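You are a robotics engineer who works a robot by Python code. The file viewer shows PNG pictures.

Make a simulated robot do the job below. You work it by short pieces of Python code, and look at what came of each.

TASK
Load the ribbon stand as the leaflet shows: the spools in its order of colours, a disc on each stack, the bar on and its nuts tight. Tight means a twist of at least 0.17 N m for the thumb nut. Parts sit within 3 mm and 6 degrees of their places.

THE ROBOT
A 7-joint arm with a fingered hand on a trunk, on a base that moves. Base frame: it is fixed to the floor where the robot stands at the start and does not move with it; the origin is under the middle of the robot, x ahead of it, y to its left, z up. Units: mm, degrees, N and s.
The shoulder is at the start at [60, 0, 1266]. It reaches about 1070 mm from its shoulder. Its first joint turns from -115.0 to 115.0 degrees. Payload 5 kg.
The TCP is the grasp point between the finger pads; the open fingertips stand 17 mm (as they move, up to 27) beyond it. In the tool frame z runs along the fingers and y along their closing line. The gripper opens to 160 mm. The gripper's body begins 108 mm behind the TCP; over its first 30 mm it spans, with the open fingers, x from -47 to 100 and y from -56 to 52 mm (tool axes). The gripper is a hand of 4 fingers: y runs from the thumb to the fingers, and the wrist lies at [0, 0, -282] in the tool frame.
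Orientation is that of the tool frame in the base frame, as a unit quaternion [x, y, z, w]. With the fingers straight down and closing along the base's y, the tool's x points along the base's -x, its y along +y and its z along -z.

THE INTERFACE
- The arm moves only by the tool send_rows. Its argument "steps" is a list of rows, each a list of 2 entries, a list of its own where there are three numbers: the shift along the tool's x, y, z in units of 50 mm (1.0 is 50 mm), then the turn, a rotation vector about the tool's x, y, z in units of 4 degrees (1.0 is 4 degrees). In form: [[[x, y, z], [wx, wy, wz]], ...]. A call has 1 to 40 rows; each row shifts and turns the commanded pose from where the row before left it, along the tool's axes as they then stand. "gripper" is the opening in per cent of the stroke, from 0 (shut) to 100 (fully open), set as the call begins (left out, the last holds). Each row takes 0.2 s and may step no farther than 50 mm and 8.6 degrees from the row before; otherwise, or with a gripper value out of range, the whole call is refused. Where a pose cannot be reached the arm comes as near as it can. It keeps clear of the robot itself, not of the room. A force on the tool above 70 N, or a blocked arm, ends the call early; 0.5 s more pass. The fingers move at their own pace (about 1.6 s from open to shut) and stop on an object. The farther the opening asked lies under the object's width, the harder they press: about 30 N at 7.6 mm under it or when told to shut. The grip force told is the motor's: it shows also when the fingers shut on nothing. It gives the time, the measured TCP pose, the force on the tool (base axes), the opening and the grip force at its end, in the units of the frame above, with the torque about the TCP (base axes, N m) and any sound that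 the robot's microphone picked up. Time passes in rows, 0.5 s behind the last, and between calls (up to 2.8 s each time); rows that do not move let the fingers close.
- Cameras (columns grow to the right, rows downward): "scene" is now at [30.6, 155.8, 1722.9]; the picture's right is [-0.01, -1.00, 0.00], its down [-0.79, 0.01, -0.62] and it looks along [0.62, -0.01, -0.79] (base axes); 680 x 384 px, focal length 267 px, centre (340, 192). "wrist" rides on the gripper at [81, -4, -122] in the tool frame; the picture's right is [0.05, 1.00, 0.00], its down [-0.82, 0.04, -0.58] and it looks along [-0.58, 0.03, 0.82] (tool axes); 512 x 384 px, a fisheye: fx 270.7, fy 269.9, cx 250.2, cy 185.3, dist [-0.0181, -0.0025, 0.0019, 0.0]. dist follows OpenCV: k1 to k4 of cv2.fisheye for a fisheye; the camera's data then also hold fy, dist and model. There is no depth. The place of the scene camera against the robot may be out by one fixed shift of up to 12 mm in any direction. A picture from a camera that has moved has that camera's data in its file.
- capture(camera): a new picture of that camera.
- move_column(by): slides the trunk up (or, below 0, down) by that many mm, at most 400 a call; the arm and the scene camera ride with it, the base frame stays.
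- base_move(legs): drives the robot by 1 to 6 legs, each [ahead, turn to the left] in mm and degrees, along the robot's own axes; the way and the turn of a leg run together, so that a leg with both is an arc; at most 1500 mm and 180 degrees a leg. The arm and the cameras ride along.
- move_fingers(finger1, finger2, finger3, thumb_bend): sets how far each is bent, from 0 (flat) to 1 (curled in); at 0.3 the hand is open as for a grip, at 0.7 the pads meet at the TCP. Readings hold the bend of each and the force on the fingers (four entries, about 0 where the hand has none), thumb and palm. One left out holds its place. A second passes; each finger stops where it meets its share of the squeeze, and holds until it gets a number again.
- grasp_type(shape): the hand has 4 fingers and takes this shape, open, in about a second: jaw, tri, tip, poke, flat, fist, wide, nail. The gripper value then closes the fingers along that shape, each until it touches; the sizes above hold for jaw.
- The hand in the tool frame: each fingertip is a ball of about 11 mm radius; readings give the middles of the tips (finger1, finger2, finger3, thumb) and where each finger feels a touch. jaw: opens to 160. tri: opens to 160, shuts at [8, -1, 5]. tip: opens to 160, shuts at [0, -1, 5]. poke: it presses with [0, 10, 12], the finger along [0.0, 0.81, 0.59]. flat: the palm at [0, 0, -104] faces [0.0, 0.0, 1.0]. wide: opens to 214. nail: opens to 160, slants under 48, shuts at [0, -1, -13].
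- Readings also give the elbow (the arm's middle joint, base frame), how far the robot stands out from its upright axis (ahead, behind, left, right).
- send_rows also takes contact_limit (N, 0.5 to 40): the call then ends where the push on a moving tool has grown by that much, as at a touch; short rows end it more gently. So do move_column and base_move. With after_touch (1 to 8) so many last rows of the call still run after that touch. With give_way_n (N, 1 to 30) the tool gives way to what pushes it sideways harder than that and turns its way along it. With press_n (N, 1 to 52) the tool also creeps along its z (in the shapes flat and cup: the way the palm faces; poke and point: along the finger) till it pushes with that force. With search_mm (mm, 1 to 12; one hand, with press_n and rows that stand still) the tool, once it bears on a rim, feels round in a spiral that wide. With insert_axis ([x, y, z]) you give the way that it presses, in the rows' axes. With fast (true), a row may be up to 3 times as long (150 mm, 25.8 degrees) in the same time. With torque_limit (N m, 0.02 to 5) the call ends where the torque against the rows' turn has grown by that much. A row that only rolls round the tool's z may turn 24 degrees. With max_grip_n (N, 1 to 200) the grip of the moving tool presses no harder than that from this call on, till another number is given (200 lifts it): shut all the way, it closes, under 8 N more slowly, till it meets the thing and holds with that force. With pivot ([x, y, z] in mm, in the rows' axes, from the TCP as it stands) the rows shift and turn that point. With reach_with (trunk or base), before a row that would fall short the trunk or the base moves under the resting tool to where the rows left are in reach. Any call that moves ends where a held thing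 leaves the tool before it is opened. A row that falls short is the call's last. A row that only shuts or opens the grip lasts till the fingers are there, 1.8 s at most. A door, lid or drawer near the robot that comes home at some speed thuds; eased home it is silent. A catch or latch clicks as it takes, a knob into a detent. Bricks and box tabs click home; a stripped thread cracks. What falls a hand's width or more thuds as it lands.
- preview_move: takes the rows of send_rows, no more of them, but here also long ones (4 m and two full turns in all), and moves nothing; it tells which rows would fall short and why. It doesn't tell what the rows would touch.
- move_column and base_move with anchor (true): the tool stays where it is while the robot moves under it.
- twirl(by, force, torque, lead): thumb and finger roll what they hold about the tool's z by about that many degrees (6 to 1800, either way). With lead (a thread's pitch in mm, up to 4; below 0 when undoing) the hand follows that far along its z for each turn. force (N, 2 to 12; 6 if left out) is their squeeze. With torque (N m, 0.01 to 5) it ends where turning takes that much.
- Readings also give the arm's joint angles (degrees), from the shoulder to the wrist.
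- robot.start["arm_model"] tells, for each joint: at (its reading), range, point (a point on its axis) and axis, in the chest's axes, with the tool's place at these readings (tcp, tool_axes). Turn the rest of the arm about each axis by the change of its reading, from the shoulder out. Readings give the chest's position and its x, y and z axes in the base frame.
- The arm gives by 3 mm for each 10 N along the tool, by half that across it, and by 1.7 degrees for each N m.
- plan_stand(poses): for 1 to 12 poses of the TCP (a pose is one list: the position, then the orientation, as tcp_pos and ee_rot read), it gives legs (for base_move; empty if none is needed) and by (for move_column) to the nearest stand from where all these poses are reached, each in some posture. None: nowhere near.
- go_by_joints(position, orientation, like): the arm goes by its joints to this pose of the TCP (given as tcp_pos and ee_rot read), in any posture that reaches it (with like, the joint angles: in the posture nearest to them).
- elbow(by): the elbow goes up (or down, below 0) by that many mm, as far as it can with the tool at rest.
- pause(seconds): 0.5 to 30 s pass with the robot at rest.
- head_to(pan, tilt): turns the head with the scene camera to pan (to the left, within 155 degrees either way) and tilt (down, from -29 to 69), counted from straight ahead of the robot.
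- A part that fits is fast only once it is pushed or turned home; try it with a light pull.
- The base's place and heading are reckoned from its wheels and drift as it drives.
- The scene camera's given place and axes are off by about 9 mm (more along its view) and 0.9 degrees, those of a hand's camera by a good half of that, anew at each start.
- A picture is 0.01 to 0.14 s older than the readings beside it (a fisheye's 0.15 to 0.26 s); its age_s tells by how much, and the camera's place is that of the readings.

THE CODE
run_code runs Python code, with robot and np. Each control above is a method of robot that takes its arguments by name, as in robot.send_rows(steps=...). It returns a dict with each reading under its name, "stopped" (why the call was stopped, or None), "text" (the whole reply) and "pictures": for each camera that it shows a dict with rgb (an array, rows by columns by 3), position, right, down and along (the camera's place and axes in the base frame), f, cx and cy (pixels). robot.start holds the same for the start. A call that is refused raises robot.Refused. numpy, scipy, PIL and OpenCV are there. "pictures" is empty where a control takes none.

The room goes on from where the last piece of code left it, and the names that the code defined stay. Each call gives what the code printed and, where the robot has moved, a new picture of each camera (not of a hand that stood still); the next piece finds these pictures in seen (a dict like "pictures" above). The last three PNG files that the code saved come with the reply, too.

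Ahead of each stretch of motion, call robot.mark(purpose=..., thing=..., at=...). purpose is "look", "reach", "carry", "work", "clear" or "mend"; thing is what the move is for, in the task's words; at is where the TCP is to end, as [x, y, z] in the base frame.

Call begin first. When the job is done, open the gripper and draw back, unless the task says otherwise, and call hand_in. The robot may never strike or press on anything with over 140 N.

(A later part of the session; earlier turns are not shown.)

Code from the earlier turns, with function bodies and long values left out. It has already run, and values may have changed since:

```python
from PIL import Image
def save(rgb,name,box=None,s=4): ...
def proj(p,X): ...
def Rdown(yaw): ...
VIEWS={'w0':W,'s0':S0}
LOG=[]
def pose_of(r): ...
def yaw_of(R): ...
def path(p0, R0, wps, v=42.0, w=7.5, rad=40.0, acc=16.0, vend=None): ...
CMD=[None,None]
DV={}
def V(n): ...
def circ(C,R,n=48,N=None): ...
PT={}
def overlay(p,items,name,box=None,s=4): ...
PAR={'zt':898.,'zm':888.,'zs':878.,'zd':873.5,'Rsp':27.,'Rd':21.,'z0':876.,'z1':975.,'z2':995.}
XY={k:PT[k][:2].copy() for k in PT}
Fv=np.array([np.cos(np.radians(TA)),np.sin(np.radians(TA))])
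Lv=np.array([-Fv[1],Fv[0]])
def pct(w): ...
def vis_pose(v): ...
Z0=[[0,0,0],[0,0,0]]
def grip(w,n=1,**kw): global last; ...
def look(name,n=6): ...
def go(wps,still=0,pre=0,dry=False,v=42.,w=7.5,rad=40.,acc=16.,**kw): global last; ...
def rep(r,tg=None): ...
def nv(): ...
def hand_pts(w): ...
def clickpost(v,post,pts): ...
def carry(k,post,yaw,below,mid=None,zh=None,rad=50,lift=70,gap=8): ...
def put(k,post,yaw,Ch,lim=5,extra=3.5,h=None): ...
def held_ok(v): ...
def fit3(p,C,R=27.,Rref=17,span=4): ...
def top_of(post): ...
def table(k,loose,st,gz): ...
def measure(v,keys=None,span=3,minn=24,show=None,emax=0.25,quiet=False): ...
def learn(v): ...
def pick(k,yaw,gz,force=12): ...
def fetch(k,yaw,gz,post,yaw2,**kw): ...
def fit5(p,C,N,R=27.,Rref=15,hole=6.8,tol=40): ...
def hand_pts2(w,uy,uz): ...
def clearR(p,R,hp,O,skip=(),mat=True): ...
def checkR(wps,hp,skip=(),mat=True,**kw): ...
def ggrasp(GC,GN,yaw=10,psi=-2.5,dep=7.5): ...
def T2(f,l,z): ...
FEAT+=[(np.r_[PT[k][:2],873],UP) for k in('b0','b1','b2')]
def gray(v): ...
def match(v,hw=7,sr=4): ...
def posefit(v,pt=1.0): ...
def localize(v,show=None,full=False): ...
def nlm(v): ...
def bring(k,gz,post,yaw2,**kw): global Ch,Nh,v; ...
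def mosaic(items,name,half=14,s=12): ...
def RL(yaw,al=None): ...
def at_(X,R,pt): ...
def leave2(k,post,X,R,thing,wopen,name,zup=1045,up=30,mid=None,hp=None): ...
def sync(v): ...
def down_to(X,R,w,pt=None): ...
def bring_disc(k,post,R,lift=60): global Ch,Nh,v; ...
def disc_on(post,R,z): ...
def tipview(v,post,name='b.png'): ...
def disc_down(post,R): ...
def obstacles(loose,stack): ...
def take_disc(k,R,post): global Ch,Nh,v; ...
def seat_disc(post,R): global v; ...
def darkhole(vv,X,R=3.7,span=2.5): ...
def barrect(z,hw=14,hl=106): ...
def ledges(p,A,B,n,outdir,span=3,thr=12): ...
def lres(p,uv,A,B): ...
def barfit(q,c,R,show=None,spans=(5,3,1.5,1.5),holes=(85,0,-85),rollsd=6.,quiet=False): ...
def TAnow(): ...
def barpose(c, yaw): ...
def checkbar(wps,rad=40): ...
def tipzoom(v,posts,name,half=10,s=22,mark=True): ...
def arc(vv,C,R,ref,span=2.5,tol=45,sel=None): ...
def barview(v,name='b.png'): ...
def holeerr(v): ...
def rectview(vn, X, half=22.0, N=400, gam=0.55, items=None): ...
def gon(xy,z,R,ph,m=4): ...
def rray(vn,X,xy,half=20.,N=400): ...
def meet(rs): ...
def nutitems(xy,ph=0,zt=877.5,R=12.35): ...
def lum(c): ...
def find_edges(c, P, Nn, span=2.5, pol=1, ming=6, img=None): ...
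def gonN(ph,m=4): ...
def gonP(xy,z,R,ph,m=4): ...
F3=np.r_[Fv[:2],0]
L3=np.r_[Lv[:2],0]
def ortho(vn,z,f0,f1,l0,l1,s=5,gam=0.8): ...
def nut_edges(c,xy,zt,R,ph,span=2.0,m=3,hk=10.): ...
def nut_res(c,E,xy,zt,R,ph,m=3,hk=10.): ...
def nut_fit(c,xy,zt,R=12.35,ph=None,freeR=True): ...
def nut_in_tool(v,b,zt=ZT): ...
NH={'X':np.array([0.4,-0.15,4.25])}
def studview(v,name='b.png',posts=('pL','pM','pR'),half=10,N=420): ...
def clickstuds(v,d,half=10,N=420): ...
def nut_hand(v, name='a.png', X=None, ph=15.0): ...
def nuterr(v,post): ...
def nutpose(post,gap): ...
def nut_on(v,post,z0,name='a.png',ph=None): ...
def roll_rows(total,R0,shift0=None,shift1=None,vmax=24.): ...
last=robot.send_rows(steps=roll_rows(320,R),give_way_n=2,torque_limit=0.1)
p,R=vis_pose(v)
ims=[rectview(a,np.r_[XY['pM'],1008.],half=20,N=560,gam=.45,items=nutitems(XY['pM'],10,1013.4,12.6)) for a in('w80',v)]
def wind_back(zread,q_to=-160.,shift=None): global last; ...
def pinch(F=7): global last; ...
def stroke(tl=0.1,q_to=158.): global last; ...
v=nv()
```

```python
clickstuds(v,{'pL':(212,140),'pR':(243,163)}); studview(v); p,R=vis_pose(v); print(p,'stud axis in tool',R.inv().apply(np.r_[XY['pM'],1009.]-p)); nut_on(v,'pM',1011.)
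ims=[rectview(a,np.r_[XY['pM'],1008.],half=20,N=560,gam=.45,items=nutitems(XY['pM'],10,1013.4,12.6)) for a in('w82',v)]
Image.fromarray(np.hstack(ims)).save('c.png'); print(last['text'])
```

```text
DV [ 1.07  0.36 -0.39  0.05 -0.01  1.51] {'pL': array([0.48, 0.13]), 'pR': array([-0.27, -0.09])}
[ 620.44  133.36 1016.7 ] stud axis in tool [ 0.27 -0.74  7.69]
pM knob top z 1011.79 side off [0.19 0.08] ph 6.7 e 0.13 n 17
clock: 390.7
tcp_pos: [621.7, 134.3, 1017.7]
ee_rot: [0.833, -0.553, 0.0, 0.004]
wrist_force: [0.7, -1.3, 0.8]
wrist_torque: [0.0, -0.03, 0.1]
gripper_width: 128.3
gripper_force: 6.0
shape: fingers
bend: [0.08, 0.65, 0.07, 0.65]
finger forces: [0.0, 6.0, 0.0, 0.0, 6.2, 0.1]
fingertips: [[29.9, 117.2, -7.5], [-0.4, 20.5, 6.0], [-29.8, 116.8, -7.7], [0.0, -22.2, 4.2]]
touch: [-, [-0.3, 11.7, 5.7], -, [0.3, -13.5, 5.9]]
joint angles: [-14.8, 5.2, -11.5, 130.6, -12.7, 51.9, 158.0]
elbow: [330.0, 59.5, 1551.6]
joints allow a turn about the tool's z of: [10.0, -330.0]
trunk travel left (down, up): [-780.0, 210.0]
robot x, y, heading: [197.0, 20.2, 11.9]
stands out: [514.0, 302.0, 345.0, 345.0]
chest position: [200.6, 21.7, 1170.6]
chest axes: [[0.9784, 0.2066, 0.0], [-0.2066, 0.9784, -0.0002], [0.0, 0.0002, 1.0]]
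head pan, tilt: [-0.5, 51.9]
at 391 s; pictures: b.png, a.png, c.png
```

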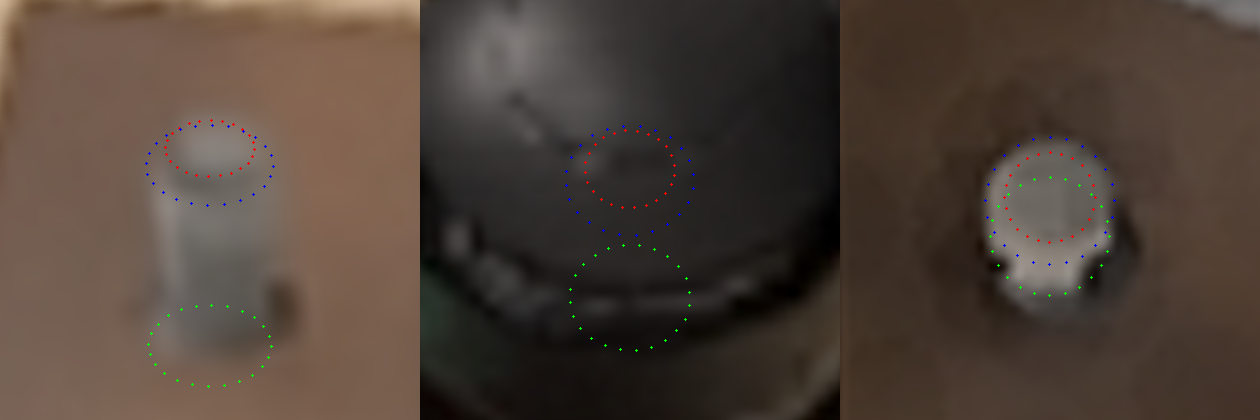

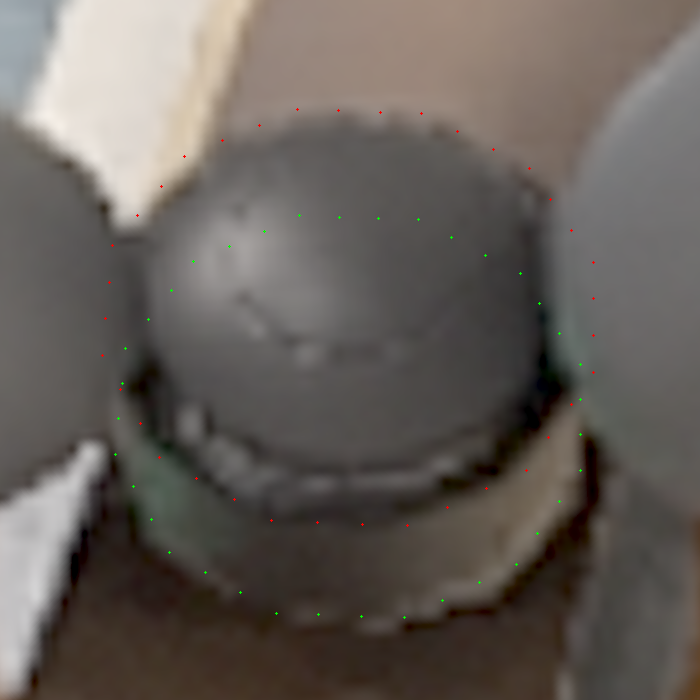

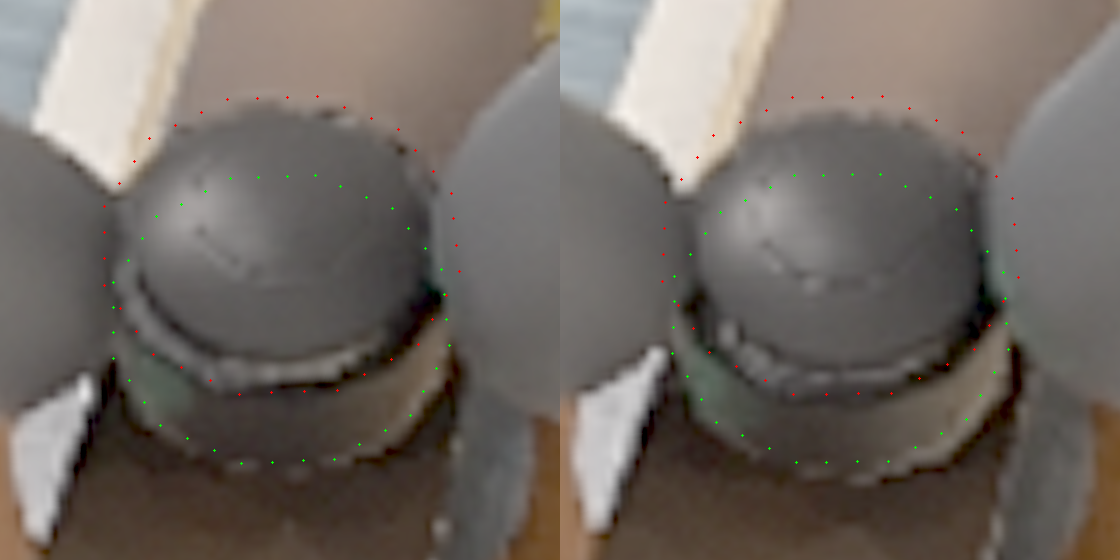

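```python
p,R=pose_of(last)
last=robot.send_rows(steps=[Z0]+roll_rows(-197,R,shift1=np.array([0,0,-4.0])),gripper=pct(31)); LOG.append(last); rep(last)
vo=v; v=nv(); look(v,6); print(v); DV[v]=np.zeros(6); studview(v); nut_hand(v)
```

```text
t394.2 stop=None tcp=[ 620.8  133.3 1012.9] yaw=-49.7 tilt=[-0.35 -0.22] F=[-0.3, -0.9, -0.2] T=[-0.02, 0.03, 0.0] w=29.7 ff=[0.0, 0.0, 0.1, 0.0, 0.0, 0.0] q=[-2.4, 5.4, 1.3, 131.0, -13.7, 51.0, -38.0] elb=[334.5, 53.2, 1554.7]
w84
at 394 s; pictures: scene, wrist, b.png, a.png
```

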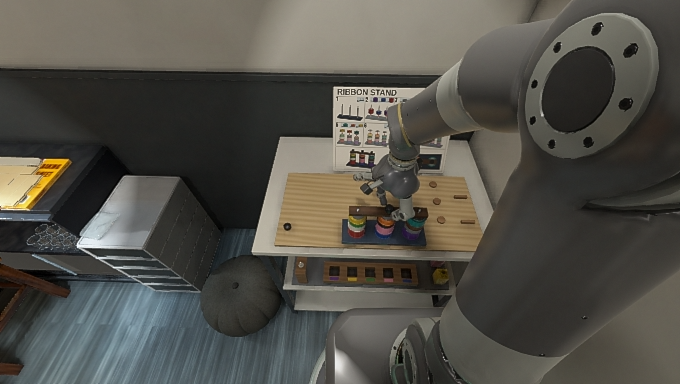

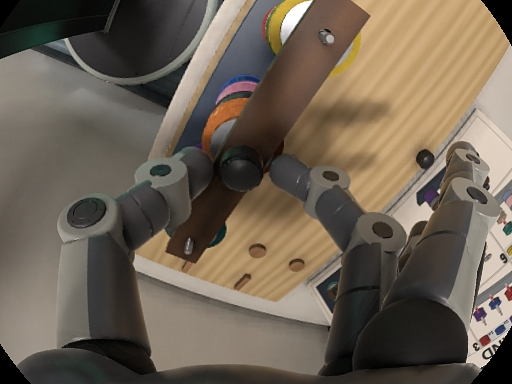

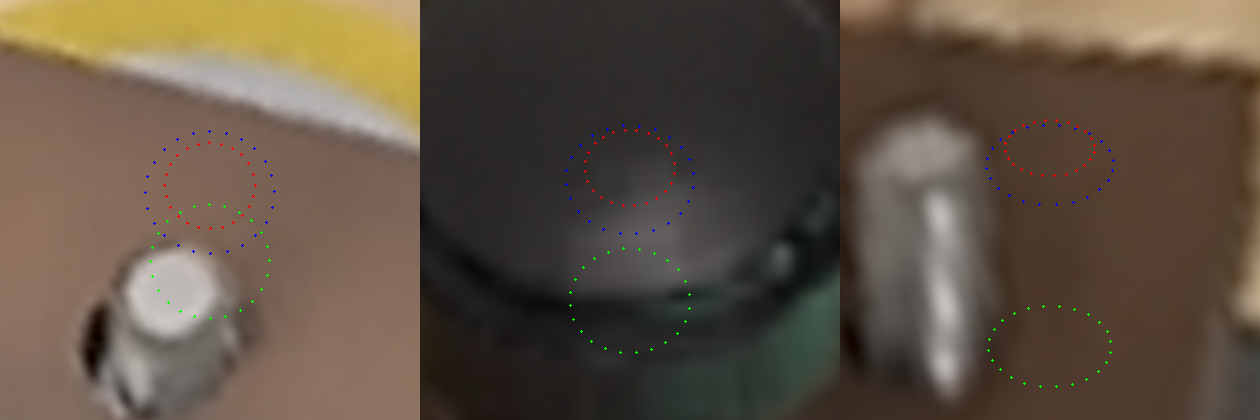

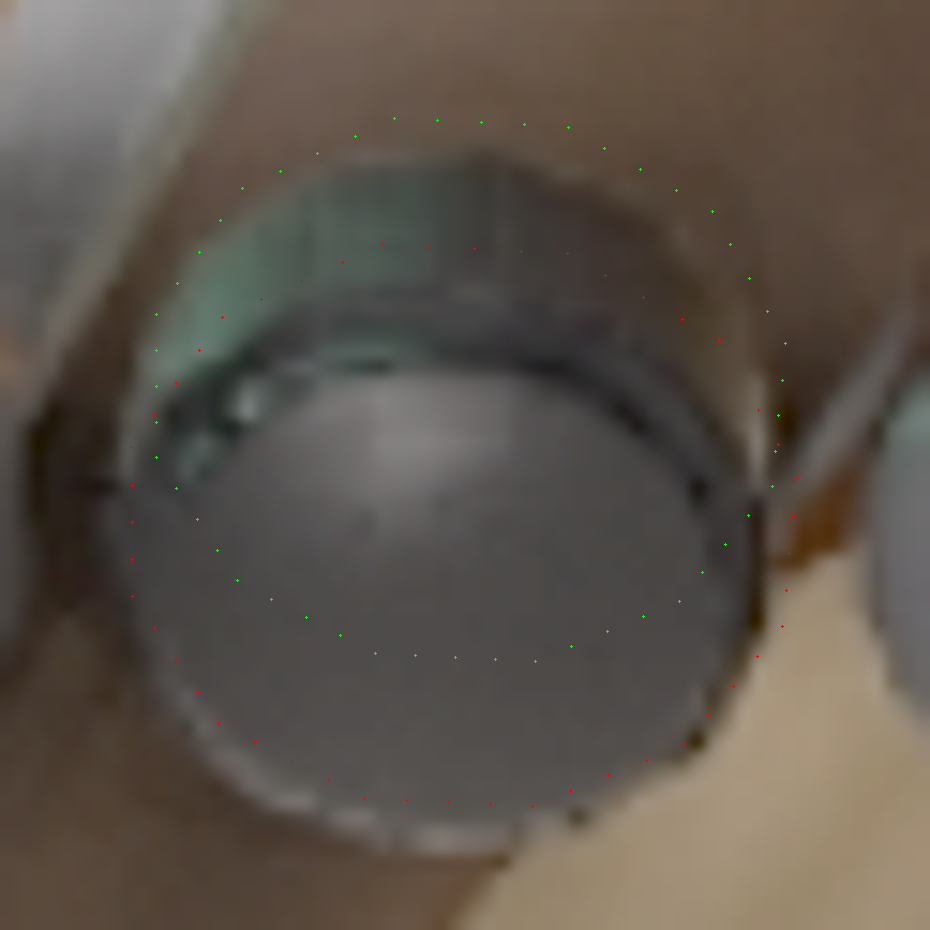

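```python
vo=v; v=nv(); look(v,6); print(v); DV[v]=np.zeros(6); studview(v); nut_hand(v)
c=V(v)
it=[(proj(c,FEAT[i][0]),(255,0,0)) for i in range(len(FEAT))] if isinstance(FEAT,list) else [(proj(c,FEAT[i][0]),(255,0,0)) for i in FEAT]
it+=[(proj(c,circ(np.r_[PT['n3'][:2],878],12.5,24)),(0,255,0))]
overlay(c,it,'c.png',None,2.5)
```

```text
w85
at 394 s; pictures: b.png, a.png, c.png
```

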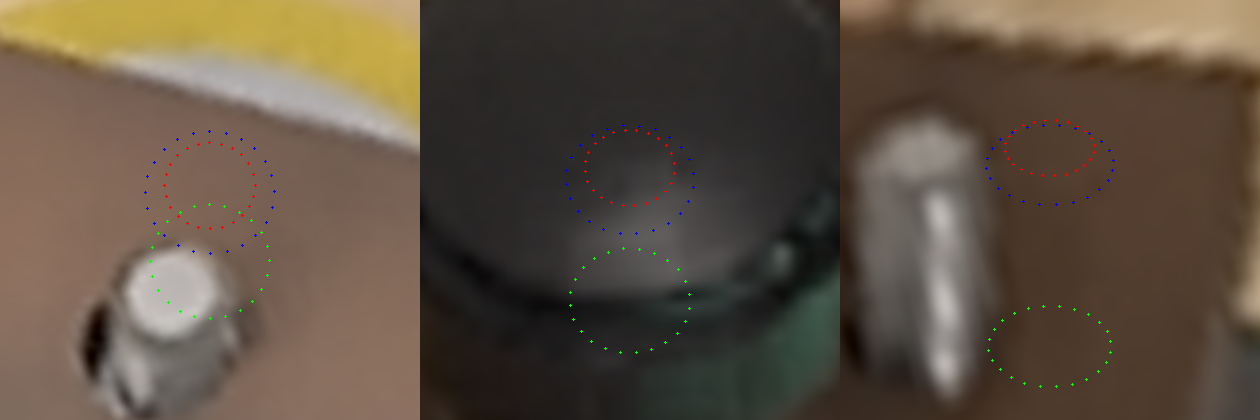

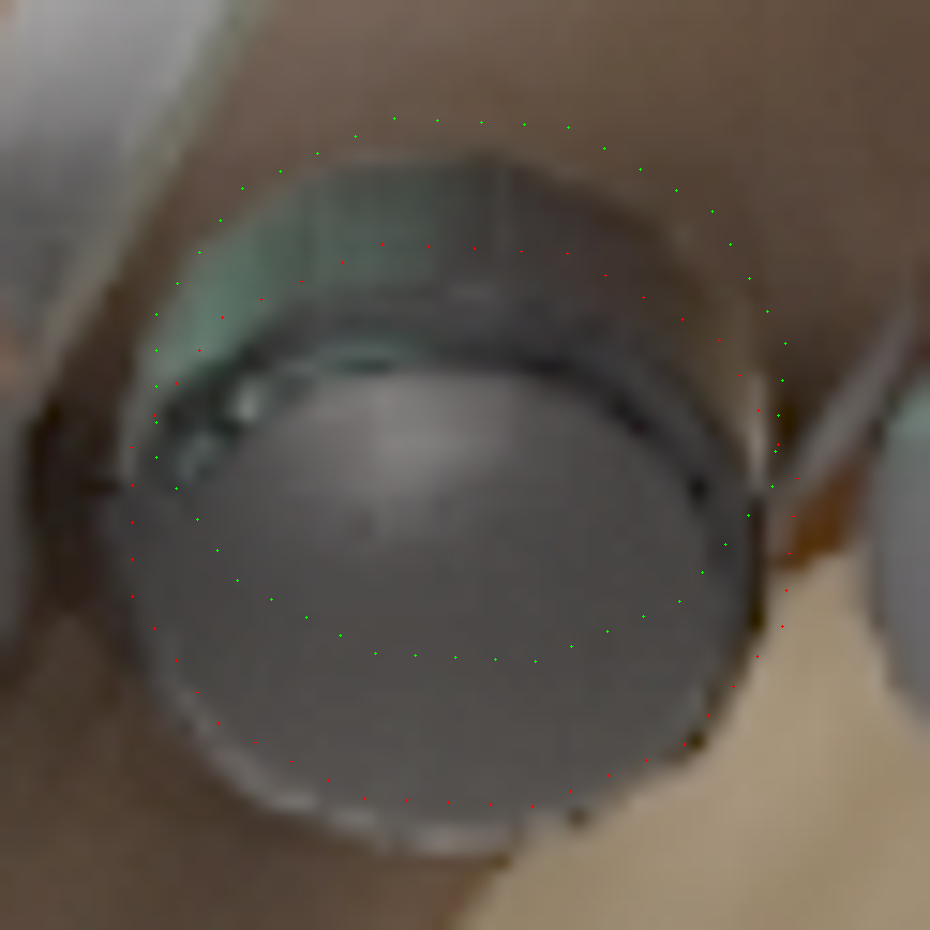

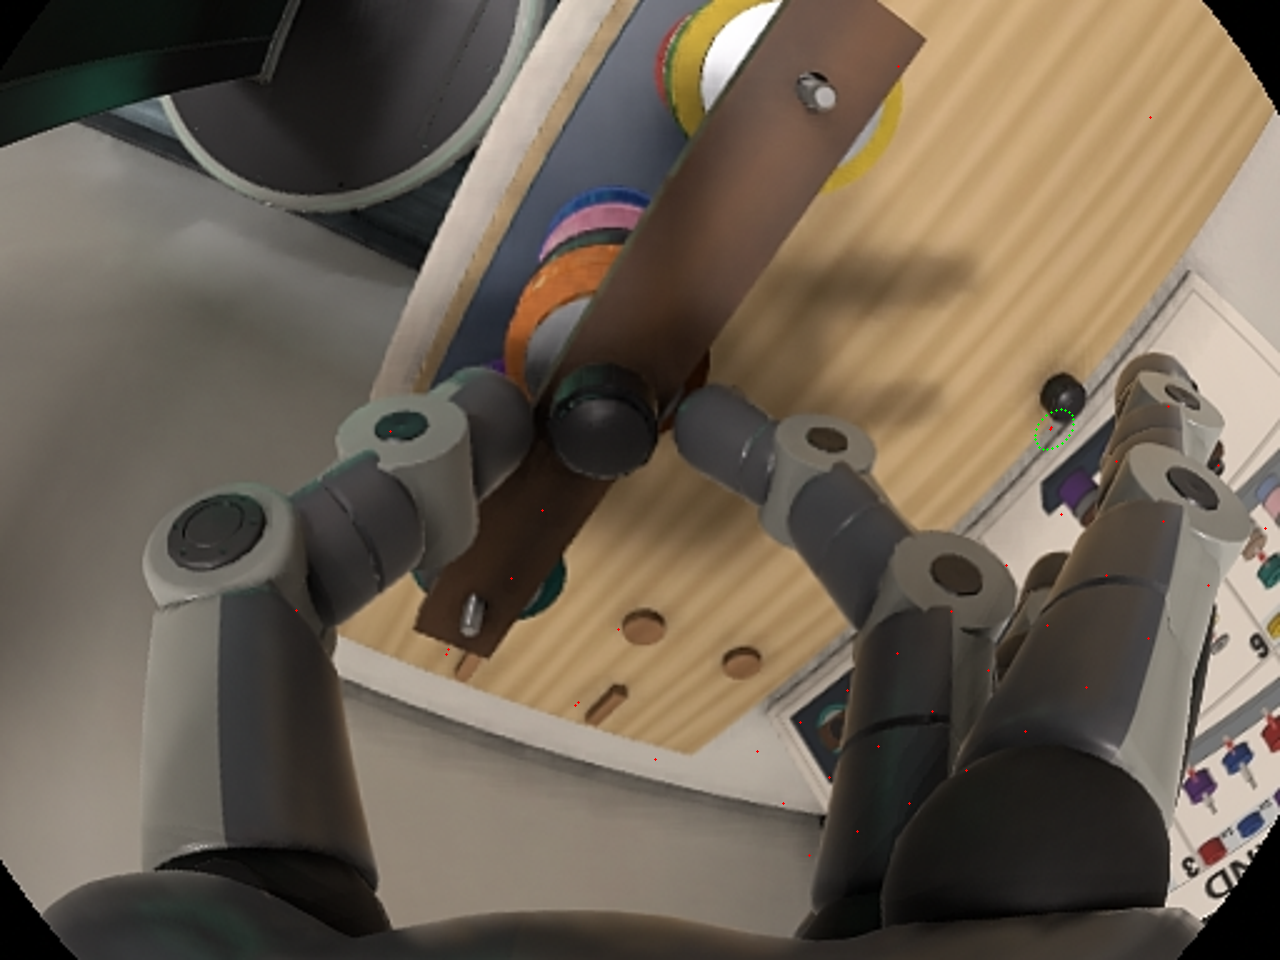

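```python
grip(0,3,max_grip_n=20); print(last.get('touch'))
def tighten(deg=60,step=2.5,tl=0.22):
    global last
    n=int(deg/step); y0=yaw_of(pose_of(last)[1])
    last=robot.send_rows(steps=[[[0,0,0],[0,0,step/4]]]*n,torque_limit=tl); LOG.append(last); rep(last); print('turned %.1f'%((y0-yaw_of(pose_of(last)[1]))%360),last.get('touch'),last['fingertips'],last['stopped'])
ff=last['finger forces']
if min(ff[1],ff[4])>10: tighten()
vo=v; v=nv(); look(v,6); print(v); DV[v]=np.zeros(6); nut_hand(v)
```

```text
t395.9 stop=None tcp=[ 621.7  133.7 1012.6] yaw=-50.3 tilt=[0.15 0.06] F=[0.35, -0.17, 0.07] T=[0.14, -0.23, -0.13] w=19.9 ff=[0.0, 16.3, 0.1, 0.0, 17.2, 0.0] q=[-2.3, 5.3, 1.2, 131.3, -13.4, 50.4, -37.4] elb=[334.3, 56.1, 1552.9]
[[30.3, 102.1, 1.6], [-0.2, 21.4, 6.6], [-30.5, 102.4, 0.8], [0.2, -21.9, 3.9]] ['chest axes: [[0.9784, 0.2066, 0.0], [-0.2066, 0.9784, 0.0], [0.0, 0.0, 1.0]]', 'head pan, tilt: [-0.5, 51.9]']
[None, [6.4, 19.0, 18.6], None, [0.2, -11.7, 3.6]]
t401.4 stop=stopped in row 16: the torque grew by the amount asked; the  tcp=[ 621.7  133.5 1012. ] yaw=-85.5 tilt=[ 0.17 -0.16] F=[-0.6, -0.8, 0.2] T=[0.03, -0.03, 0.17] w=19.8 ff=[0.0, 18.0, 0.1, 0.0, 18.1, 0.0] q=[-4.7, 5.5, -1.1, 131.2, -13.4, 50.5, -2.1] elb=[332.5, 55.5, 1551.0]
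turned 35.2 [None, [0.3, 13.0, 6.2], None, [-0.3, -12.5, 4.2]] [[30.4, 93.9, 3.7], [-0.5, 20.4, 6.3], [-28.9, 97.1, 3.9], [0.2, -21.9, 3.9]] stopped in row 16: the torque grew by the amount asked; the commanded pose is now the measured one
w86
at 401 s; pictures: scene, wrist, a.png
```

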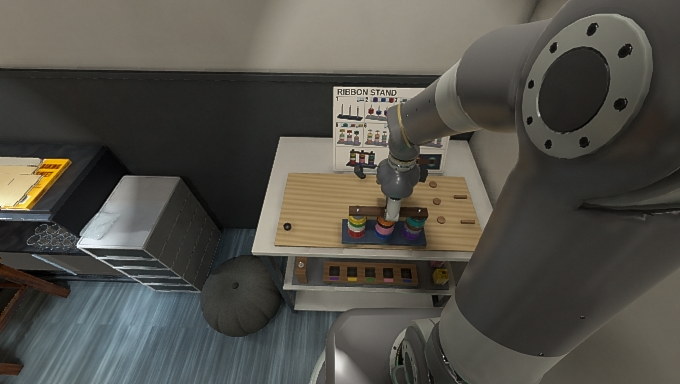

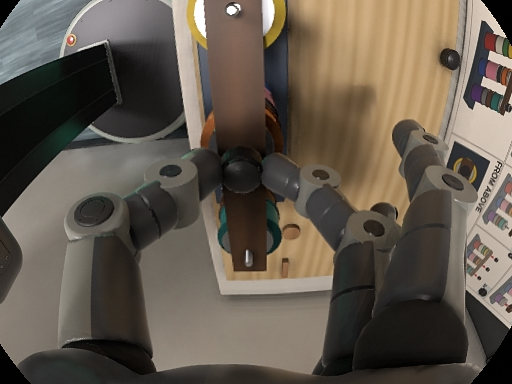

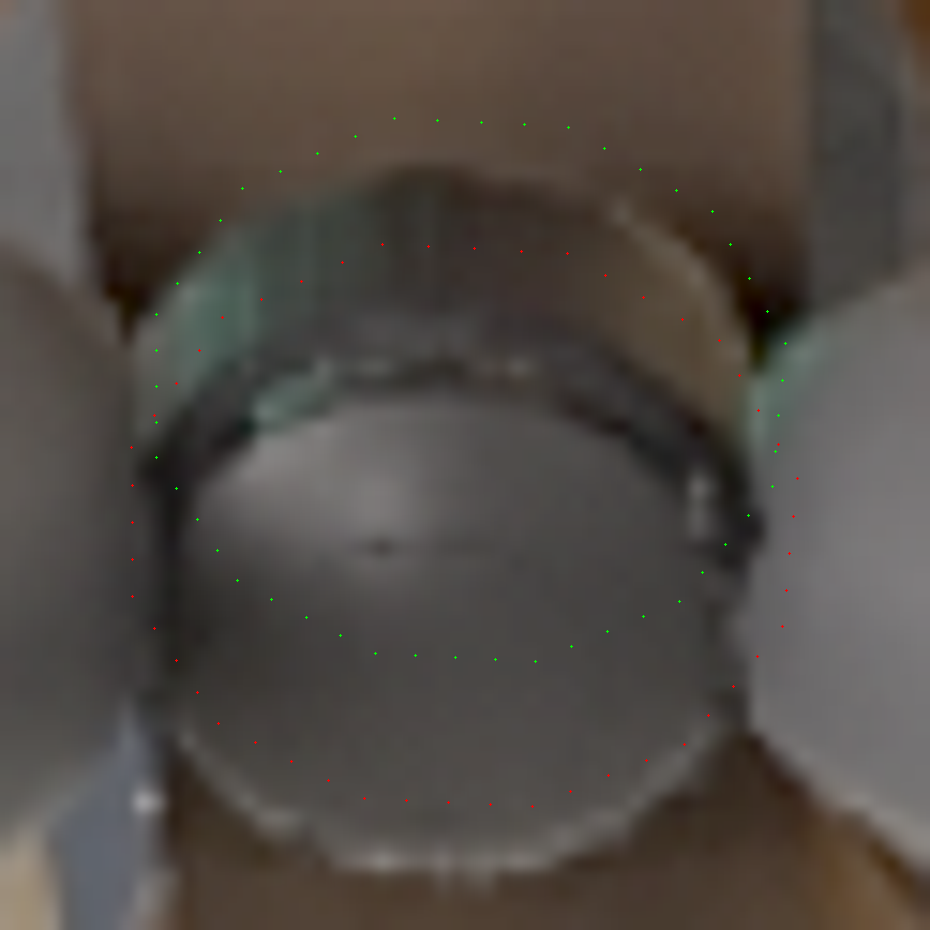

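```python
tighten(13,1.3,0.1)
vo=v; v=nv(); look(v,6); print(v); DV[v]=np.zeros(6); nut_hand(v)
```

```text
t404.1 stop=stopped in row 6: the torque grew by the amount asked; the c tcp=[ 621.7  133.8 1011.9] yaw=-91.8 tilt=[0.24 0.08] F=[-0.8, -1.0, 0.2] T=[0.02, -0.06, 0.17] w=19.8 ff=[0.0, 18.4, 0.0, 0.0, 18.7, 0.1] q=[-5.0, 5.4, -1.5, 131.2, -13.1, 50.4, 4.0] elb=[332.5, 55.5, 1551.0]
turned 6.2 [None, [0.7, 13.0, 5.9], None, [-0.3, -12.1, 3.6]] [[30.4, 93.9, 3.7], [-0.5, 20.4, 6.3], [-28.9, 97.1, 3.9], [0.2, -21.9, 3.9]] stopped in row 6: the torque grew by the amount asked; the commanded pose is now the measured one
w87
at 404 s; pictures: scene, wrist, a.png
```

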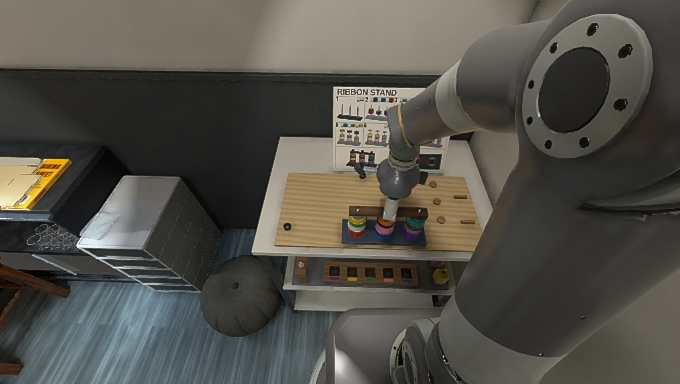

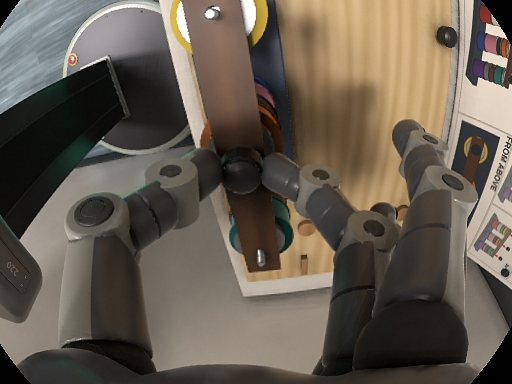

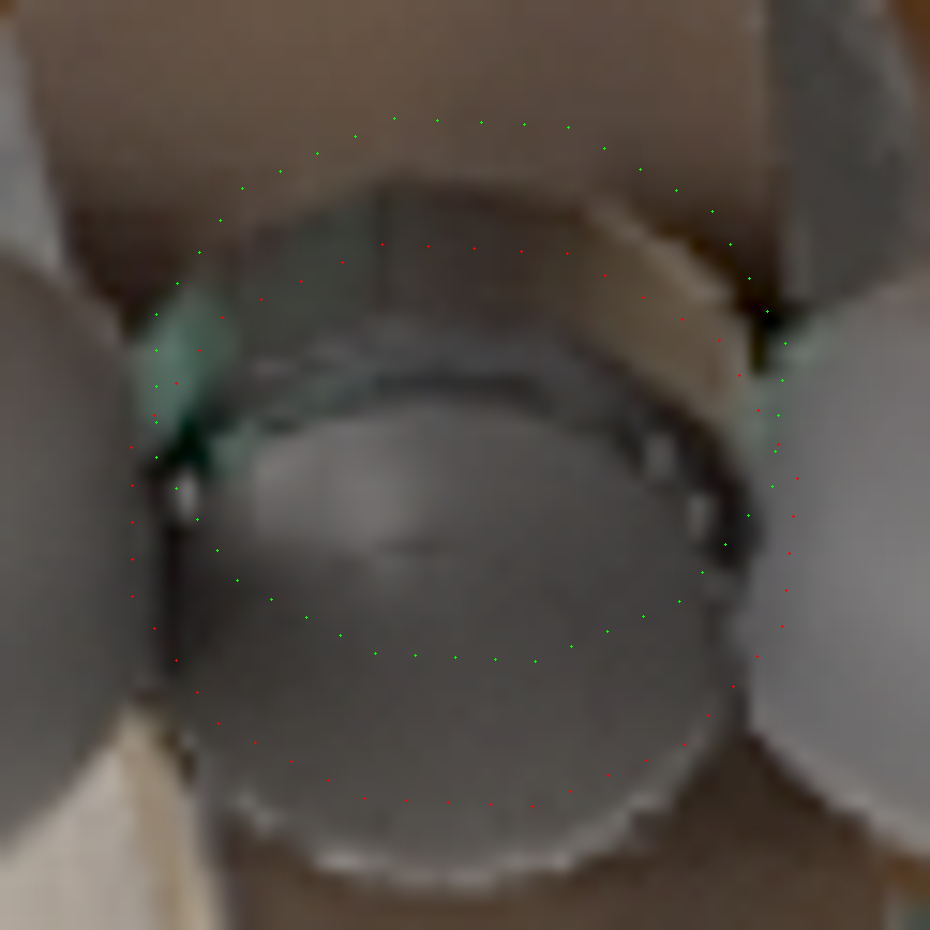

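```python
for i in range(4):
    last=robot.pause(seconds=0.5); print(last['clock'],last['wrist_torque'],last['finger forces'],last.get('touch'))
```

```text
404.6 [0.01, -0.05, 0.2] [0.0, 18.5, 0.0, 0.0, 18.6, 0.0] [None, [0.1, 12.8, 5.8], None, [-0.6, -11.5, 3.8]]
405.1 [0.05, -0.02, 0.18] [0.0, 18.5, 0.1, 0.1, 18.6, 0.0] [None, [-0.5, 13.3, 6.1], None, [0.3, -11.2, 4.5]]
405.6 [-0.02, 0.0, 0.19] [0.1, 18.5, 0.0, 0.1, 18.6, 0.1] [None, [-0.2, 13.1, 5.1], None, [-0.7, -12.0, 4.1]]
406.1 [0.03, -0.03, 0.24] [0.0, 18.5, 0.1, 0.0, 18.5, 0.0] [None, [0.3, 12.6, 5.6], None, [-0.9, -11.9, 4.1]]
at 406 s; pictures: scene, wrist
```

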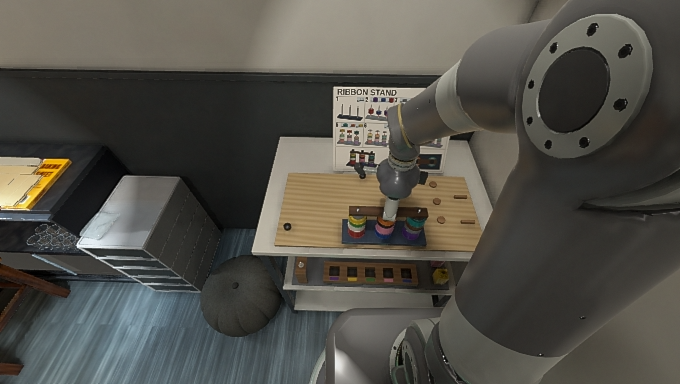

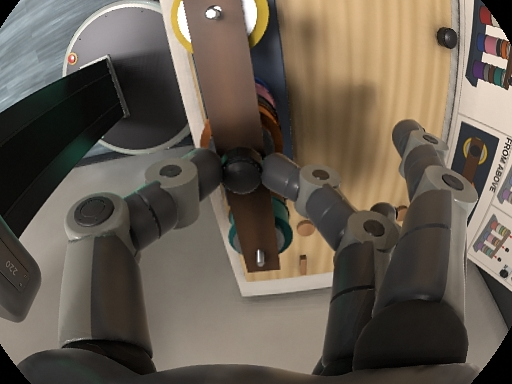

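```python
CMD[0],CMD[1]=pose_of(last)
Y1=54.7
p0=CMD[0].copy()
R1=Rdown(Y1); pre=at_(PT['n1'],R1,[0,-1.0,0]); pre[2]=889.
wps_n1=[(np.r_[XY['pL']+25*Lv[:2],1046.],-45.),(np.r_[PT['n1'][:2]-20*Lv[:2],1010.],10.),(pre+[0,0,45],Y1),(pre,Y1)]
sv=[CMD[0].copy(),CMD[1]]
CMD[0]=p0+[0,0,32]
go(wps_n1,dry=True,still=2,w=8.2)
for p,R in path(CMD[0],CMD[1],wps_n1,w=8.2): print(np.round([p@F3,p@L3,p[2]],0),'%.0f'%yaw_of(R))
CMD[0]=sv[0]
```

```text
24 every row is in reach
fingertips at the last pose, as now bent (base frame): [[487.0, 468.0, 853.0], [565.0, 449.0, 850.0], [520.0, 518.0, 852.0], [599.0, 424.0, 852.0]]
[ 635.   34. 1044.] -90
[ 635.   46. 1044.] -84
[ 635.   65. 1045.] -76
[ 635.   84. 1045.] -68
[ 635.  103. 1045.] -60
[ 634.  122. 1046.] -52
[ 635.  143. 1044.] -44
[ 636.  168. 1040.] -36
[ 637.  193. 1035.] -28
[ 639.  219. 1029.] -20
[ 640.  245. 1024.] -11
[ 642.  271. 1019.] -3
[ 643.  296. 1013.] 5
[ 644.  313. 1004.] 13
[644. 318. 991.] 21
[644. 322. 977.] 29
[644. 326. 964.] 37
[644. 330. 950.] 45
[644. 333. 935.] 53
[644. 334. 913.] 55
[644. 334. 896.] 55
[644. 334. 889.] 55
at 406 s; pictures: scene, wrist
```

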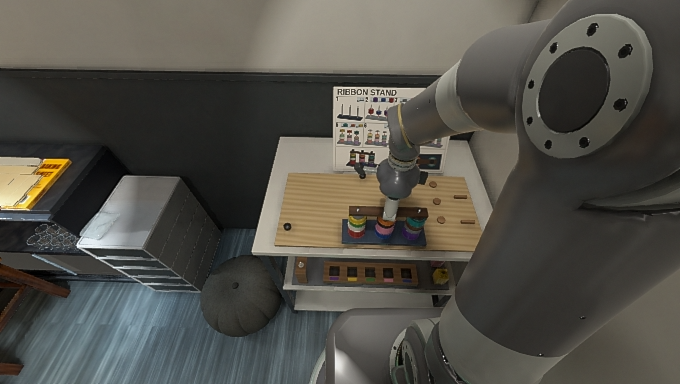

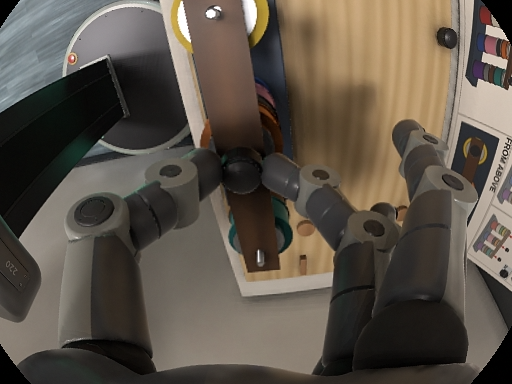

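```python
robot.mark(purpose='clear',thing='thumb nut',at=[float(x) for x in p0+[0,0,32]])
go([(p0+[0,0,32],CMD[1])],pre=1,gripper=pct(40),acc=14)
robot.mark(purpose='reach',thing='thumb nut',at=[float(pre[0]),float(pre[1]),882.])
go(wps_n1,still=2,w=8.2)
v=nv(); look(v,8); print(v); X,x=nut_in_tool(v,'n1'); print(last['fingertips'])
Image.fromarray(rectview(v,np.r_[x[:2],874.],half=18,N=600,gam=.5,items=nutitems(x[:2],x[2],878,12.6))).save('a.png')
```

```text
t408.3 stop=None tcp=[ 621.5  134.7 1045.2] yaw=-92.3 tilt=[0.08 0.08] F=[0.4, -0.3, 0.2] T=[0.01, -0.02, 0.03] w=39.5 ff=[0.0, 0.0, 0.0, 0.1, 0.1, 0.0] q=[-5.1, 2.0, -1.5, 129.3, -15.1, 56.7, 2.7] elb=[309.9, 47.6, 1555.0] err=[-0.2  0.9  1.3]
t413.2 stop=None tcp=[580.8 436.9 887.1] yaw=54.1 tilt=[-0.41 -0.46] F=[-0.41, -0.14, -0.19] T=[0.02, 0.03, -0.01] w=39.6 ff=[0.1, 0.0, 0.1, 0.0, 0.0, 0.0] q=[-19.6, 37.6, 24.5, 109.0, -35.6, 45.3, -85.5] elb=[479.1, 188.0, 1454.4] err=[ 1.81  0.53 -1.9 ]
w88
n1 f 644.90 l 334.25 ph 12.0 R 12.72 e 0.15 n 29 tool [ 0.58  0.84 10.1 ]
[[30.3, 124.9, -14.8], [-0.1, 30.4, 6.5], [-29.3, 122.4, -11.7], [-0.2, -31.6, 3.7]]
at 413 s; pictures: scene, wrist, a.png
```

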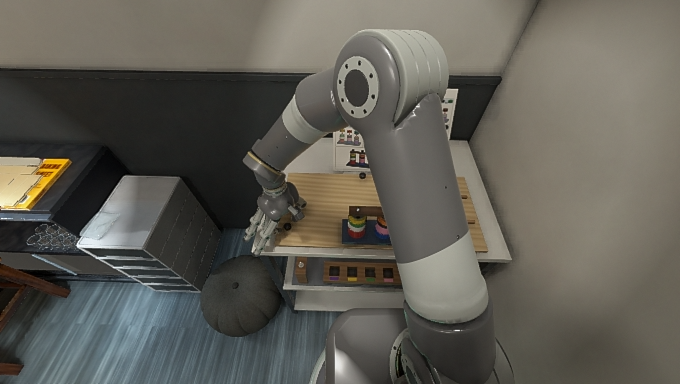

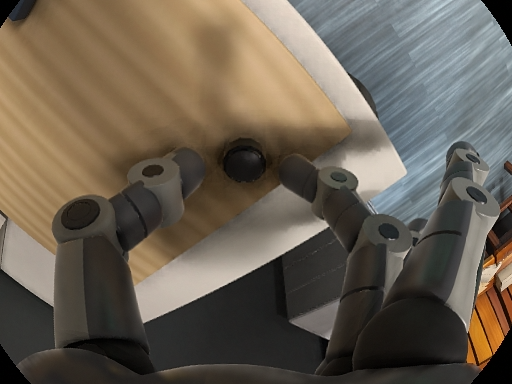

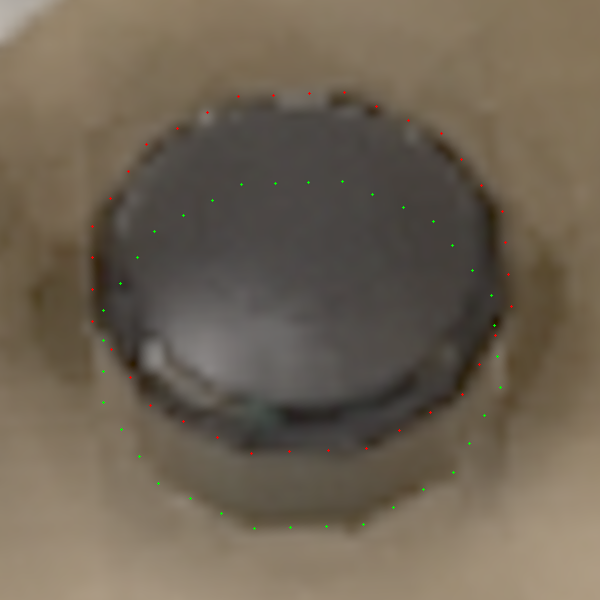

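```python
ZT=879.6; HN=16.6
X,x=nut_in_tool(v,'n1',ZT); sync(v)
R=Rdown(Y1); tg=at_(np.r_[x[:2],ZT],R,[0,-0.3,0]); tg[2]=882.4
go([(tg,R)],v=3,acc=3,still=2,contact_limit=3)
v=nv(); look(v,6); print(v); X,x=nut_in_tool(v,'n1',ZT)
if abs(X[0])<1.3 and abs(X[1]+0.3)<1.8:
    grip(0,2,max_grip_n=9); print(last.get('touch'))
    v=nv(); look(v,6); print(v); X,x=nut_in_tool(v,'n1',ZT); NH['X']=X; nut_hand(v)
```

```text
n1 f 644.24 l 333.61 ph 11.7 R 12.58 e 0.10 n 28 tool [1.51 0.84 8.51]
vis [581.37 436.91 888.1 ] yaw 54.11 tilt [-0.19 -0.41] vis-read [0.57 0.01 1.  ] vis-cmd [ 2.38  0.54 -0.9 ]
t414.4 stop=None tcp=[579.3 436.1 883.5] yaw=54.7 tilt=[-0.41  0.05] F=[-0.18, -0.07, -0.03] T=[-0.03, -0.02, -0.02] w=39.6 ff=[0.0, 0.0, 0.0, 0.0, 0.1, 0.1] q=[-19.3, 38.0, 24.6, 109.6, -35.5, 43.8, -85.3] elb=[479.2, 187.1, 1454.3] err=[-0.23 -0.19  1.1 ]
w89
n1 f 644.02 l 333.20 ph 11.3 R 12.49 e 0.16 n 27 tool [ 0.74 -0.07  3.69]
t416.1 stop=None tcp=[579.3 436.1 883.5] yaw=54.7 tilt=[-0.41  0.05] F=[0.04, 0.06, 0.26] T=[-0.02, 0.0, 0.01] w=21.6 ff=[0.0, 7.6, 0.0, 0.1, 7.5, 0.0] q=[-19.3, 38.0, 24.6, 109.6, -35.5, 43.8, -85.3] elb=[479.2, 187.1, 1454.3]
[[30.0, 110.3, -3.0], [-0.6, 20.0, 6.1], [-30.4, 108.6, -3.0], [0.5, -23.3, 4.2]] ['chest axes: [[0.9784, 0.2066, -0.0001], [-0.2066, 0.9784, -0.0002], [0.0, 0.0002, 1.0]]', 'head pan, tilt: [-0.5, 51.9]']
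[None, [1.0, 12.3, 6.2], None, [0.9, -13.1, 4.0]]
w90
n1 f 645.48 l 332.24 ph 11.0 R 12.62 e 0.08 n 21 tool [ 0.38 -1.77  3.63]
at 416 s; pictures: scene, wrist, a.png
```

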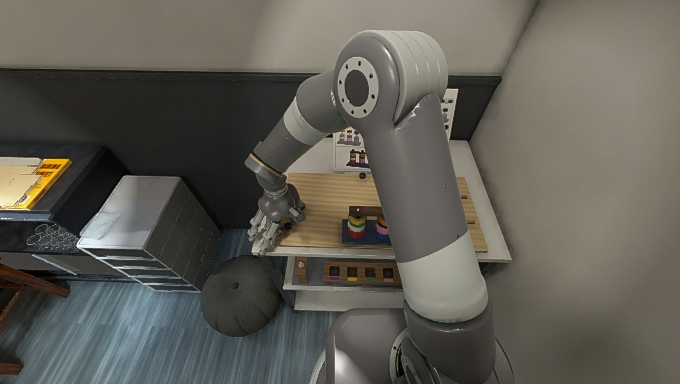

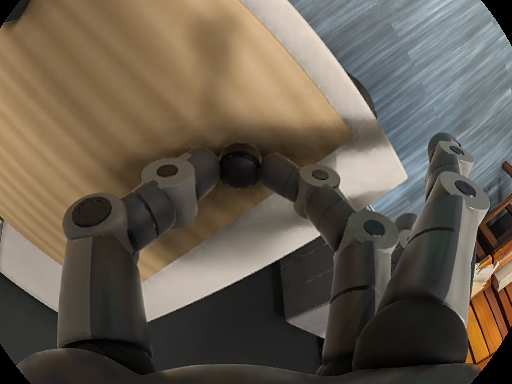

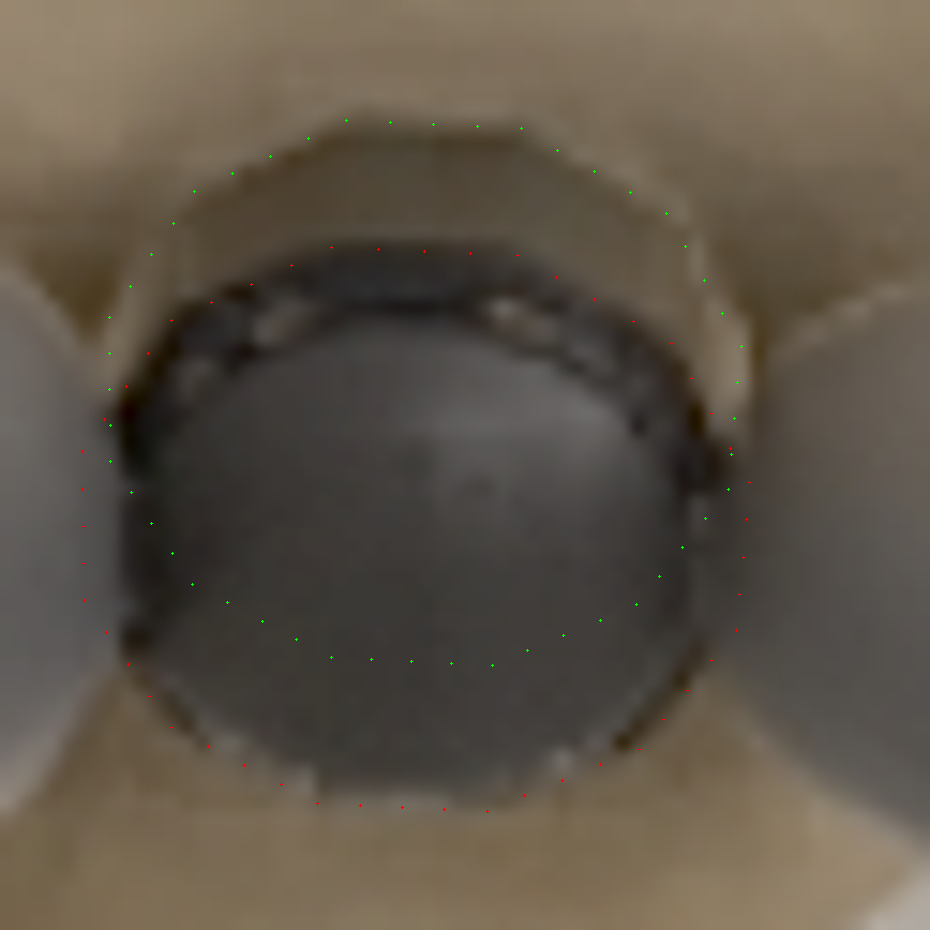

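```python
sync(v); YN=74.
def nutpose(post,gap):
    R=Rdown(YN); return at_(np.r_[XY[post],PAR['z2']+gap],R,NH['X']+[0,0,HN]),R
def nuterr(v,post):
    p,R=vis_pose(v); B=p+R.apply(NH['X']+[0,0,HN]); e=B[:2]-XY[post]; print('nut foot - tip (f,l,z)',np.round([e@Fv[:2],e@Lv[:2],B[2]-PAR['z2']],2),'tilt',np.degrees(R.apply([0,0,1])[:2])); return B
tg,R=nutpose('pL',21)
robot.mark(purpose='carry',thing='thumb nut',at=[float(tg[0]),float(tg[1]),1020.])
p0=CMD[0].copy()
go([(p0+[0,0,70],58.),(np.r_[XY['pL']+95*Lv[:2],1053.],68.),(np.r_[XY['pL']+15*Lv[:2],1053.],YN),(tg,R)],v=36,acc=11,rad=50,still=3)
print(last.get('touch'),last['fingertips'])
v=nv(); look(v,8); print(v); DV[v]=np.zeros(6)
nut_hand(v); studview(v); nuterr(v,'pL'); save(VIEWS[v]['rgb'],'c.png',(0,0,512,384),2)
```

```text
vis [580.03 436.31 883.24] yaw 54.59 tilt [-0.31  0.03] vis-read [ 0.73  0.21 -0.26] vis-cmd [0.5  0.02 0.84]
t419.5 stop=None tcp=[ 604.8  217.2 1045.6] yaw=73.6 tilt=[ 0.16 -0.02] F=[0.37, 0.0, -0.08] T=[-0.05, 0.04, 0.02] w=21.6 ff=[0.1, 7.4, 0.0, 0.1, 7.5, 0.0] q=[13.7, 4.4, 31.0, 126.9, -18.6, 57.6, -147.8] elb=[325.1, 51.8, 1552.1] err=[-0.2  -0.77 -2.4 ]
[None, [0.2, 11.5, 5.9], None, [2.3, -13.3, 3.8]] [[29.6, 95.6, 4.1], [-0.6, 20.0, 6.1], [-29.4, 95.4, 4.9], [0.5, -23.3, 4.2]]
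w91
nut foot - tip (f,l,z) [-0.85 -0.58 18.82] tilt [ 0.19 -0.14]
at 420 s; pictures: scene, wrist, a.png, b.png, c.png
```

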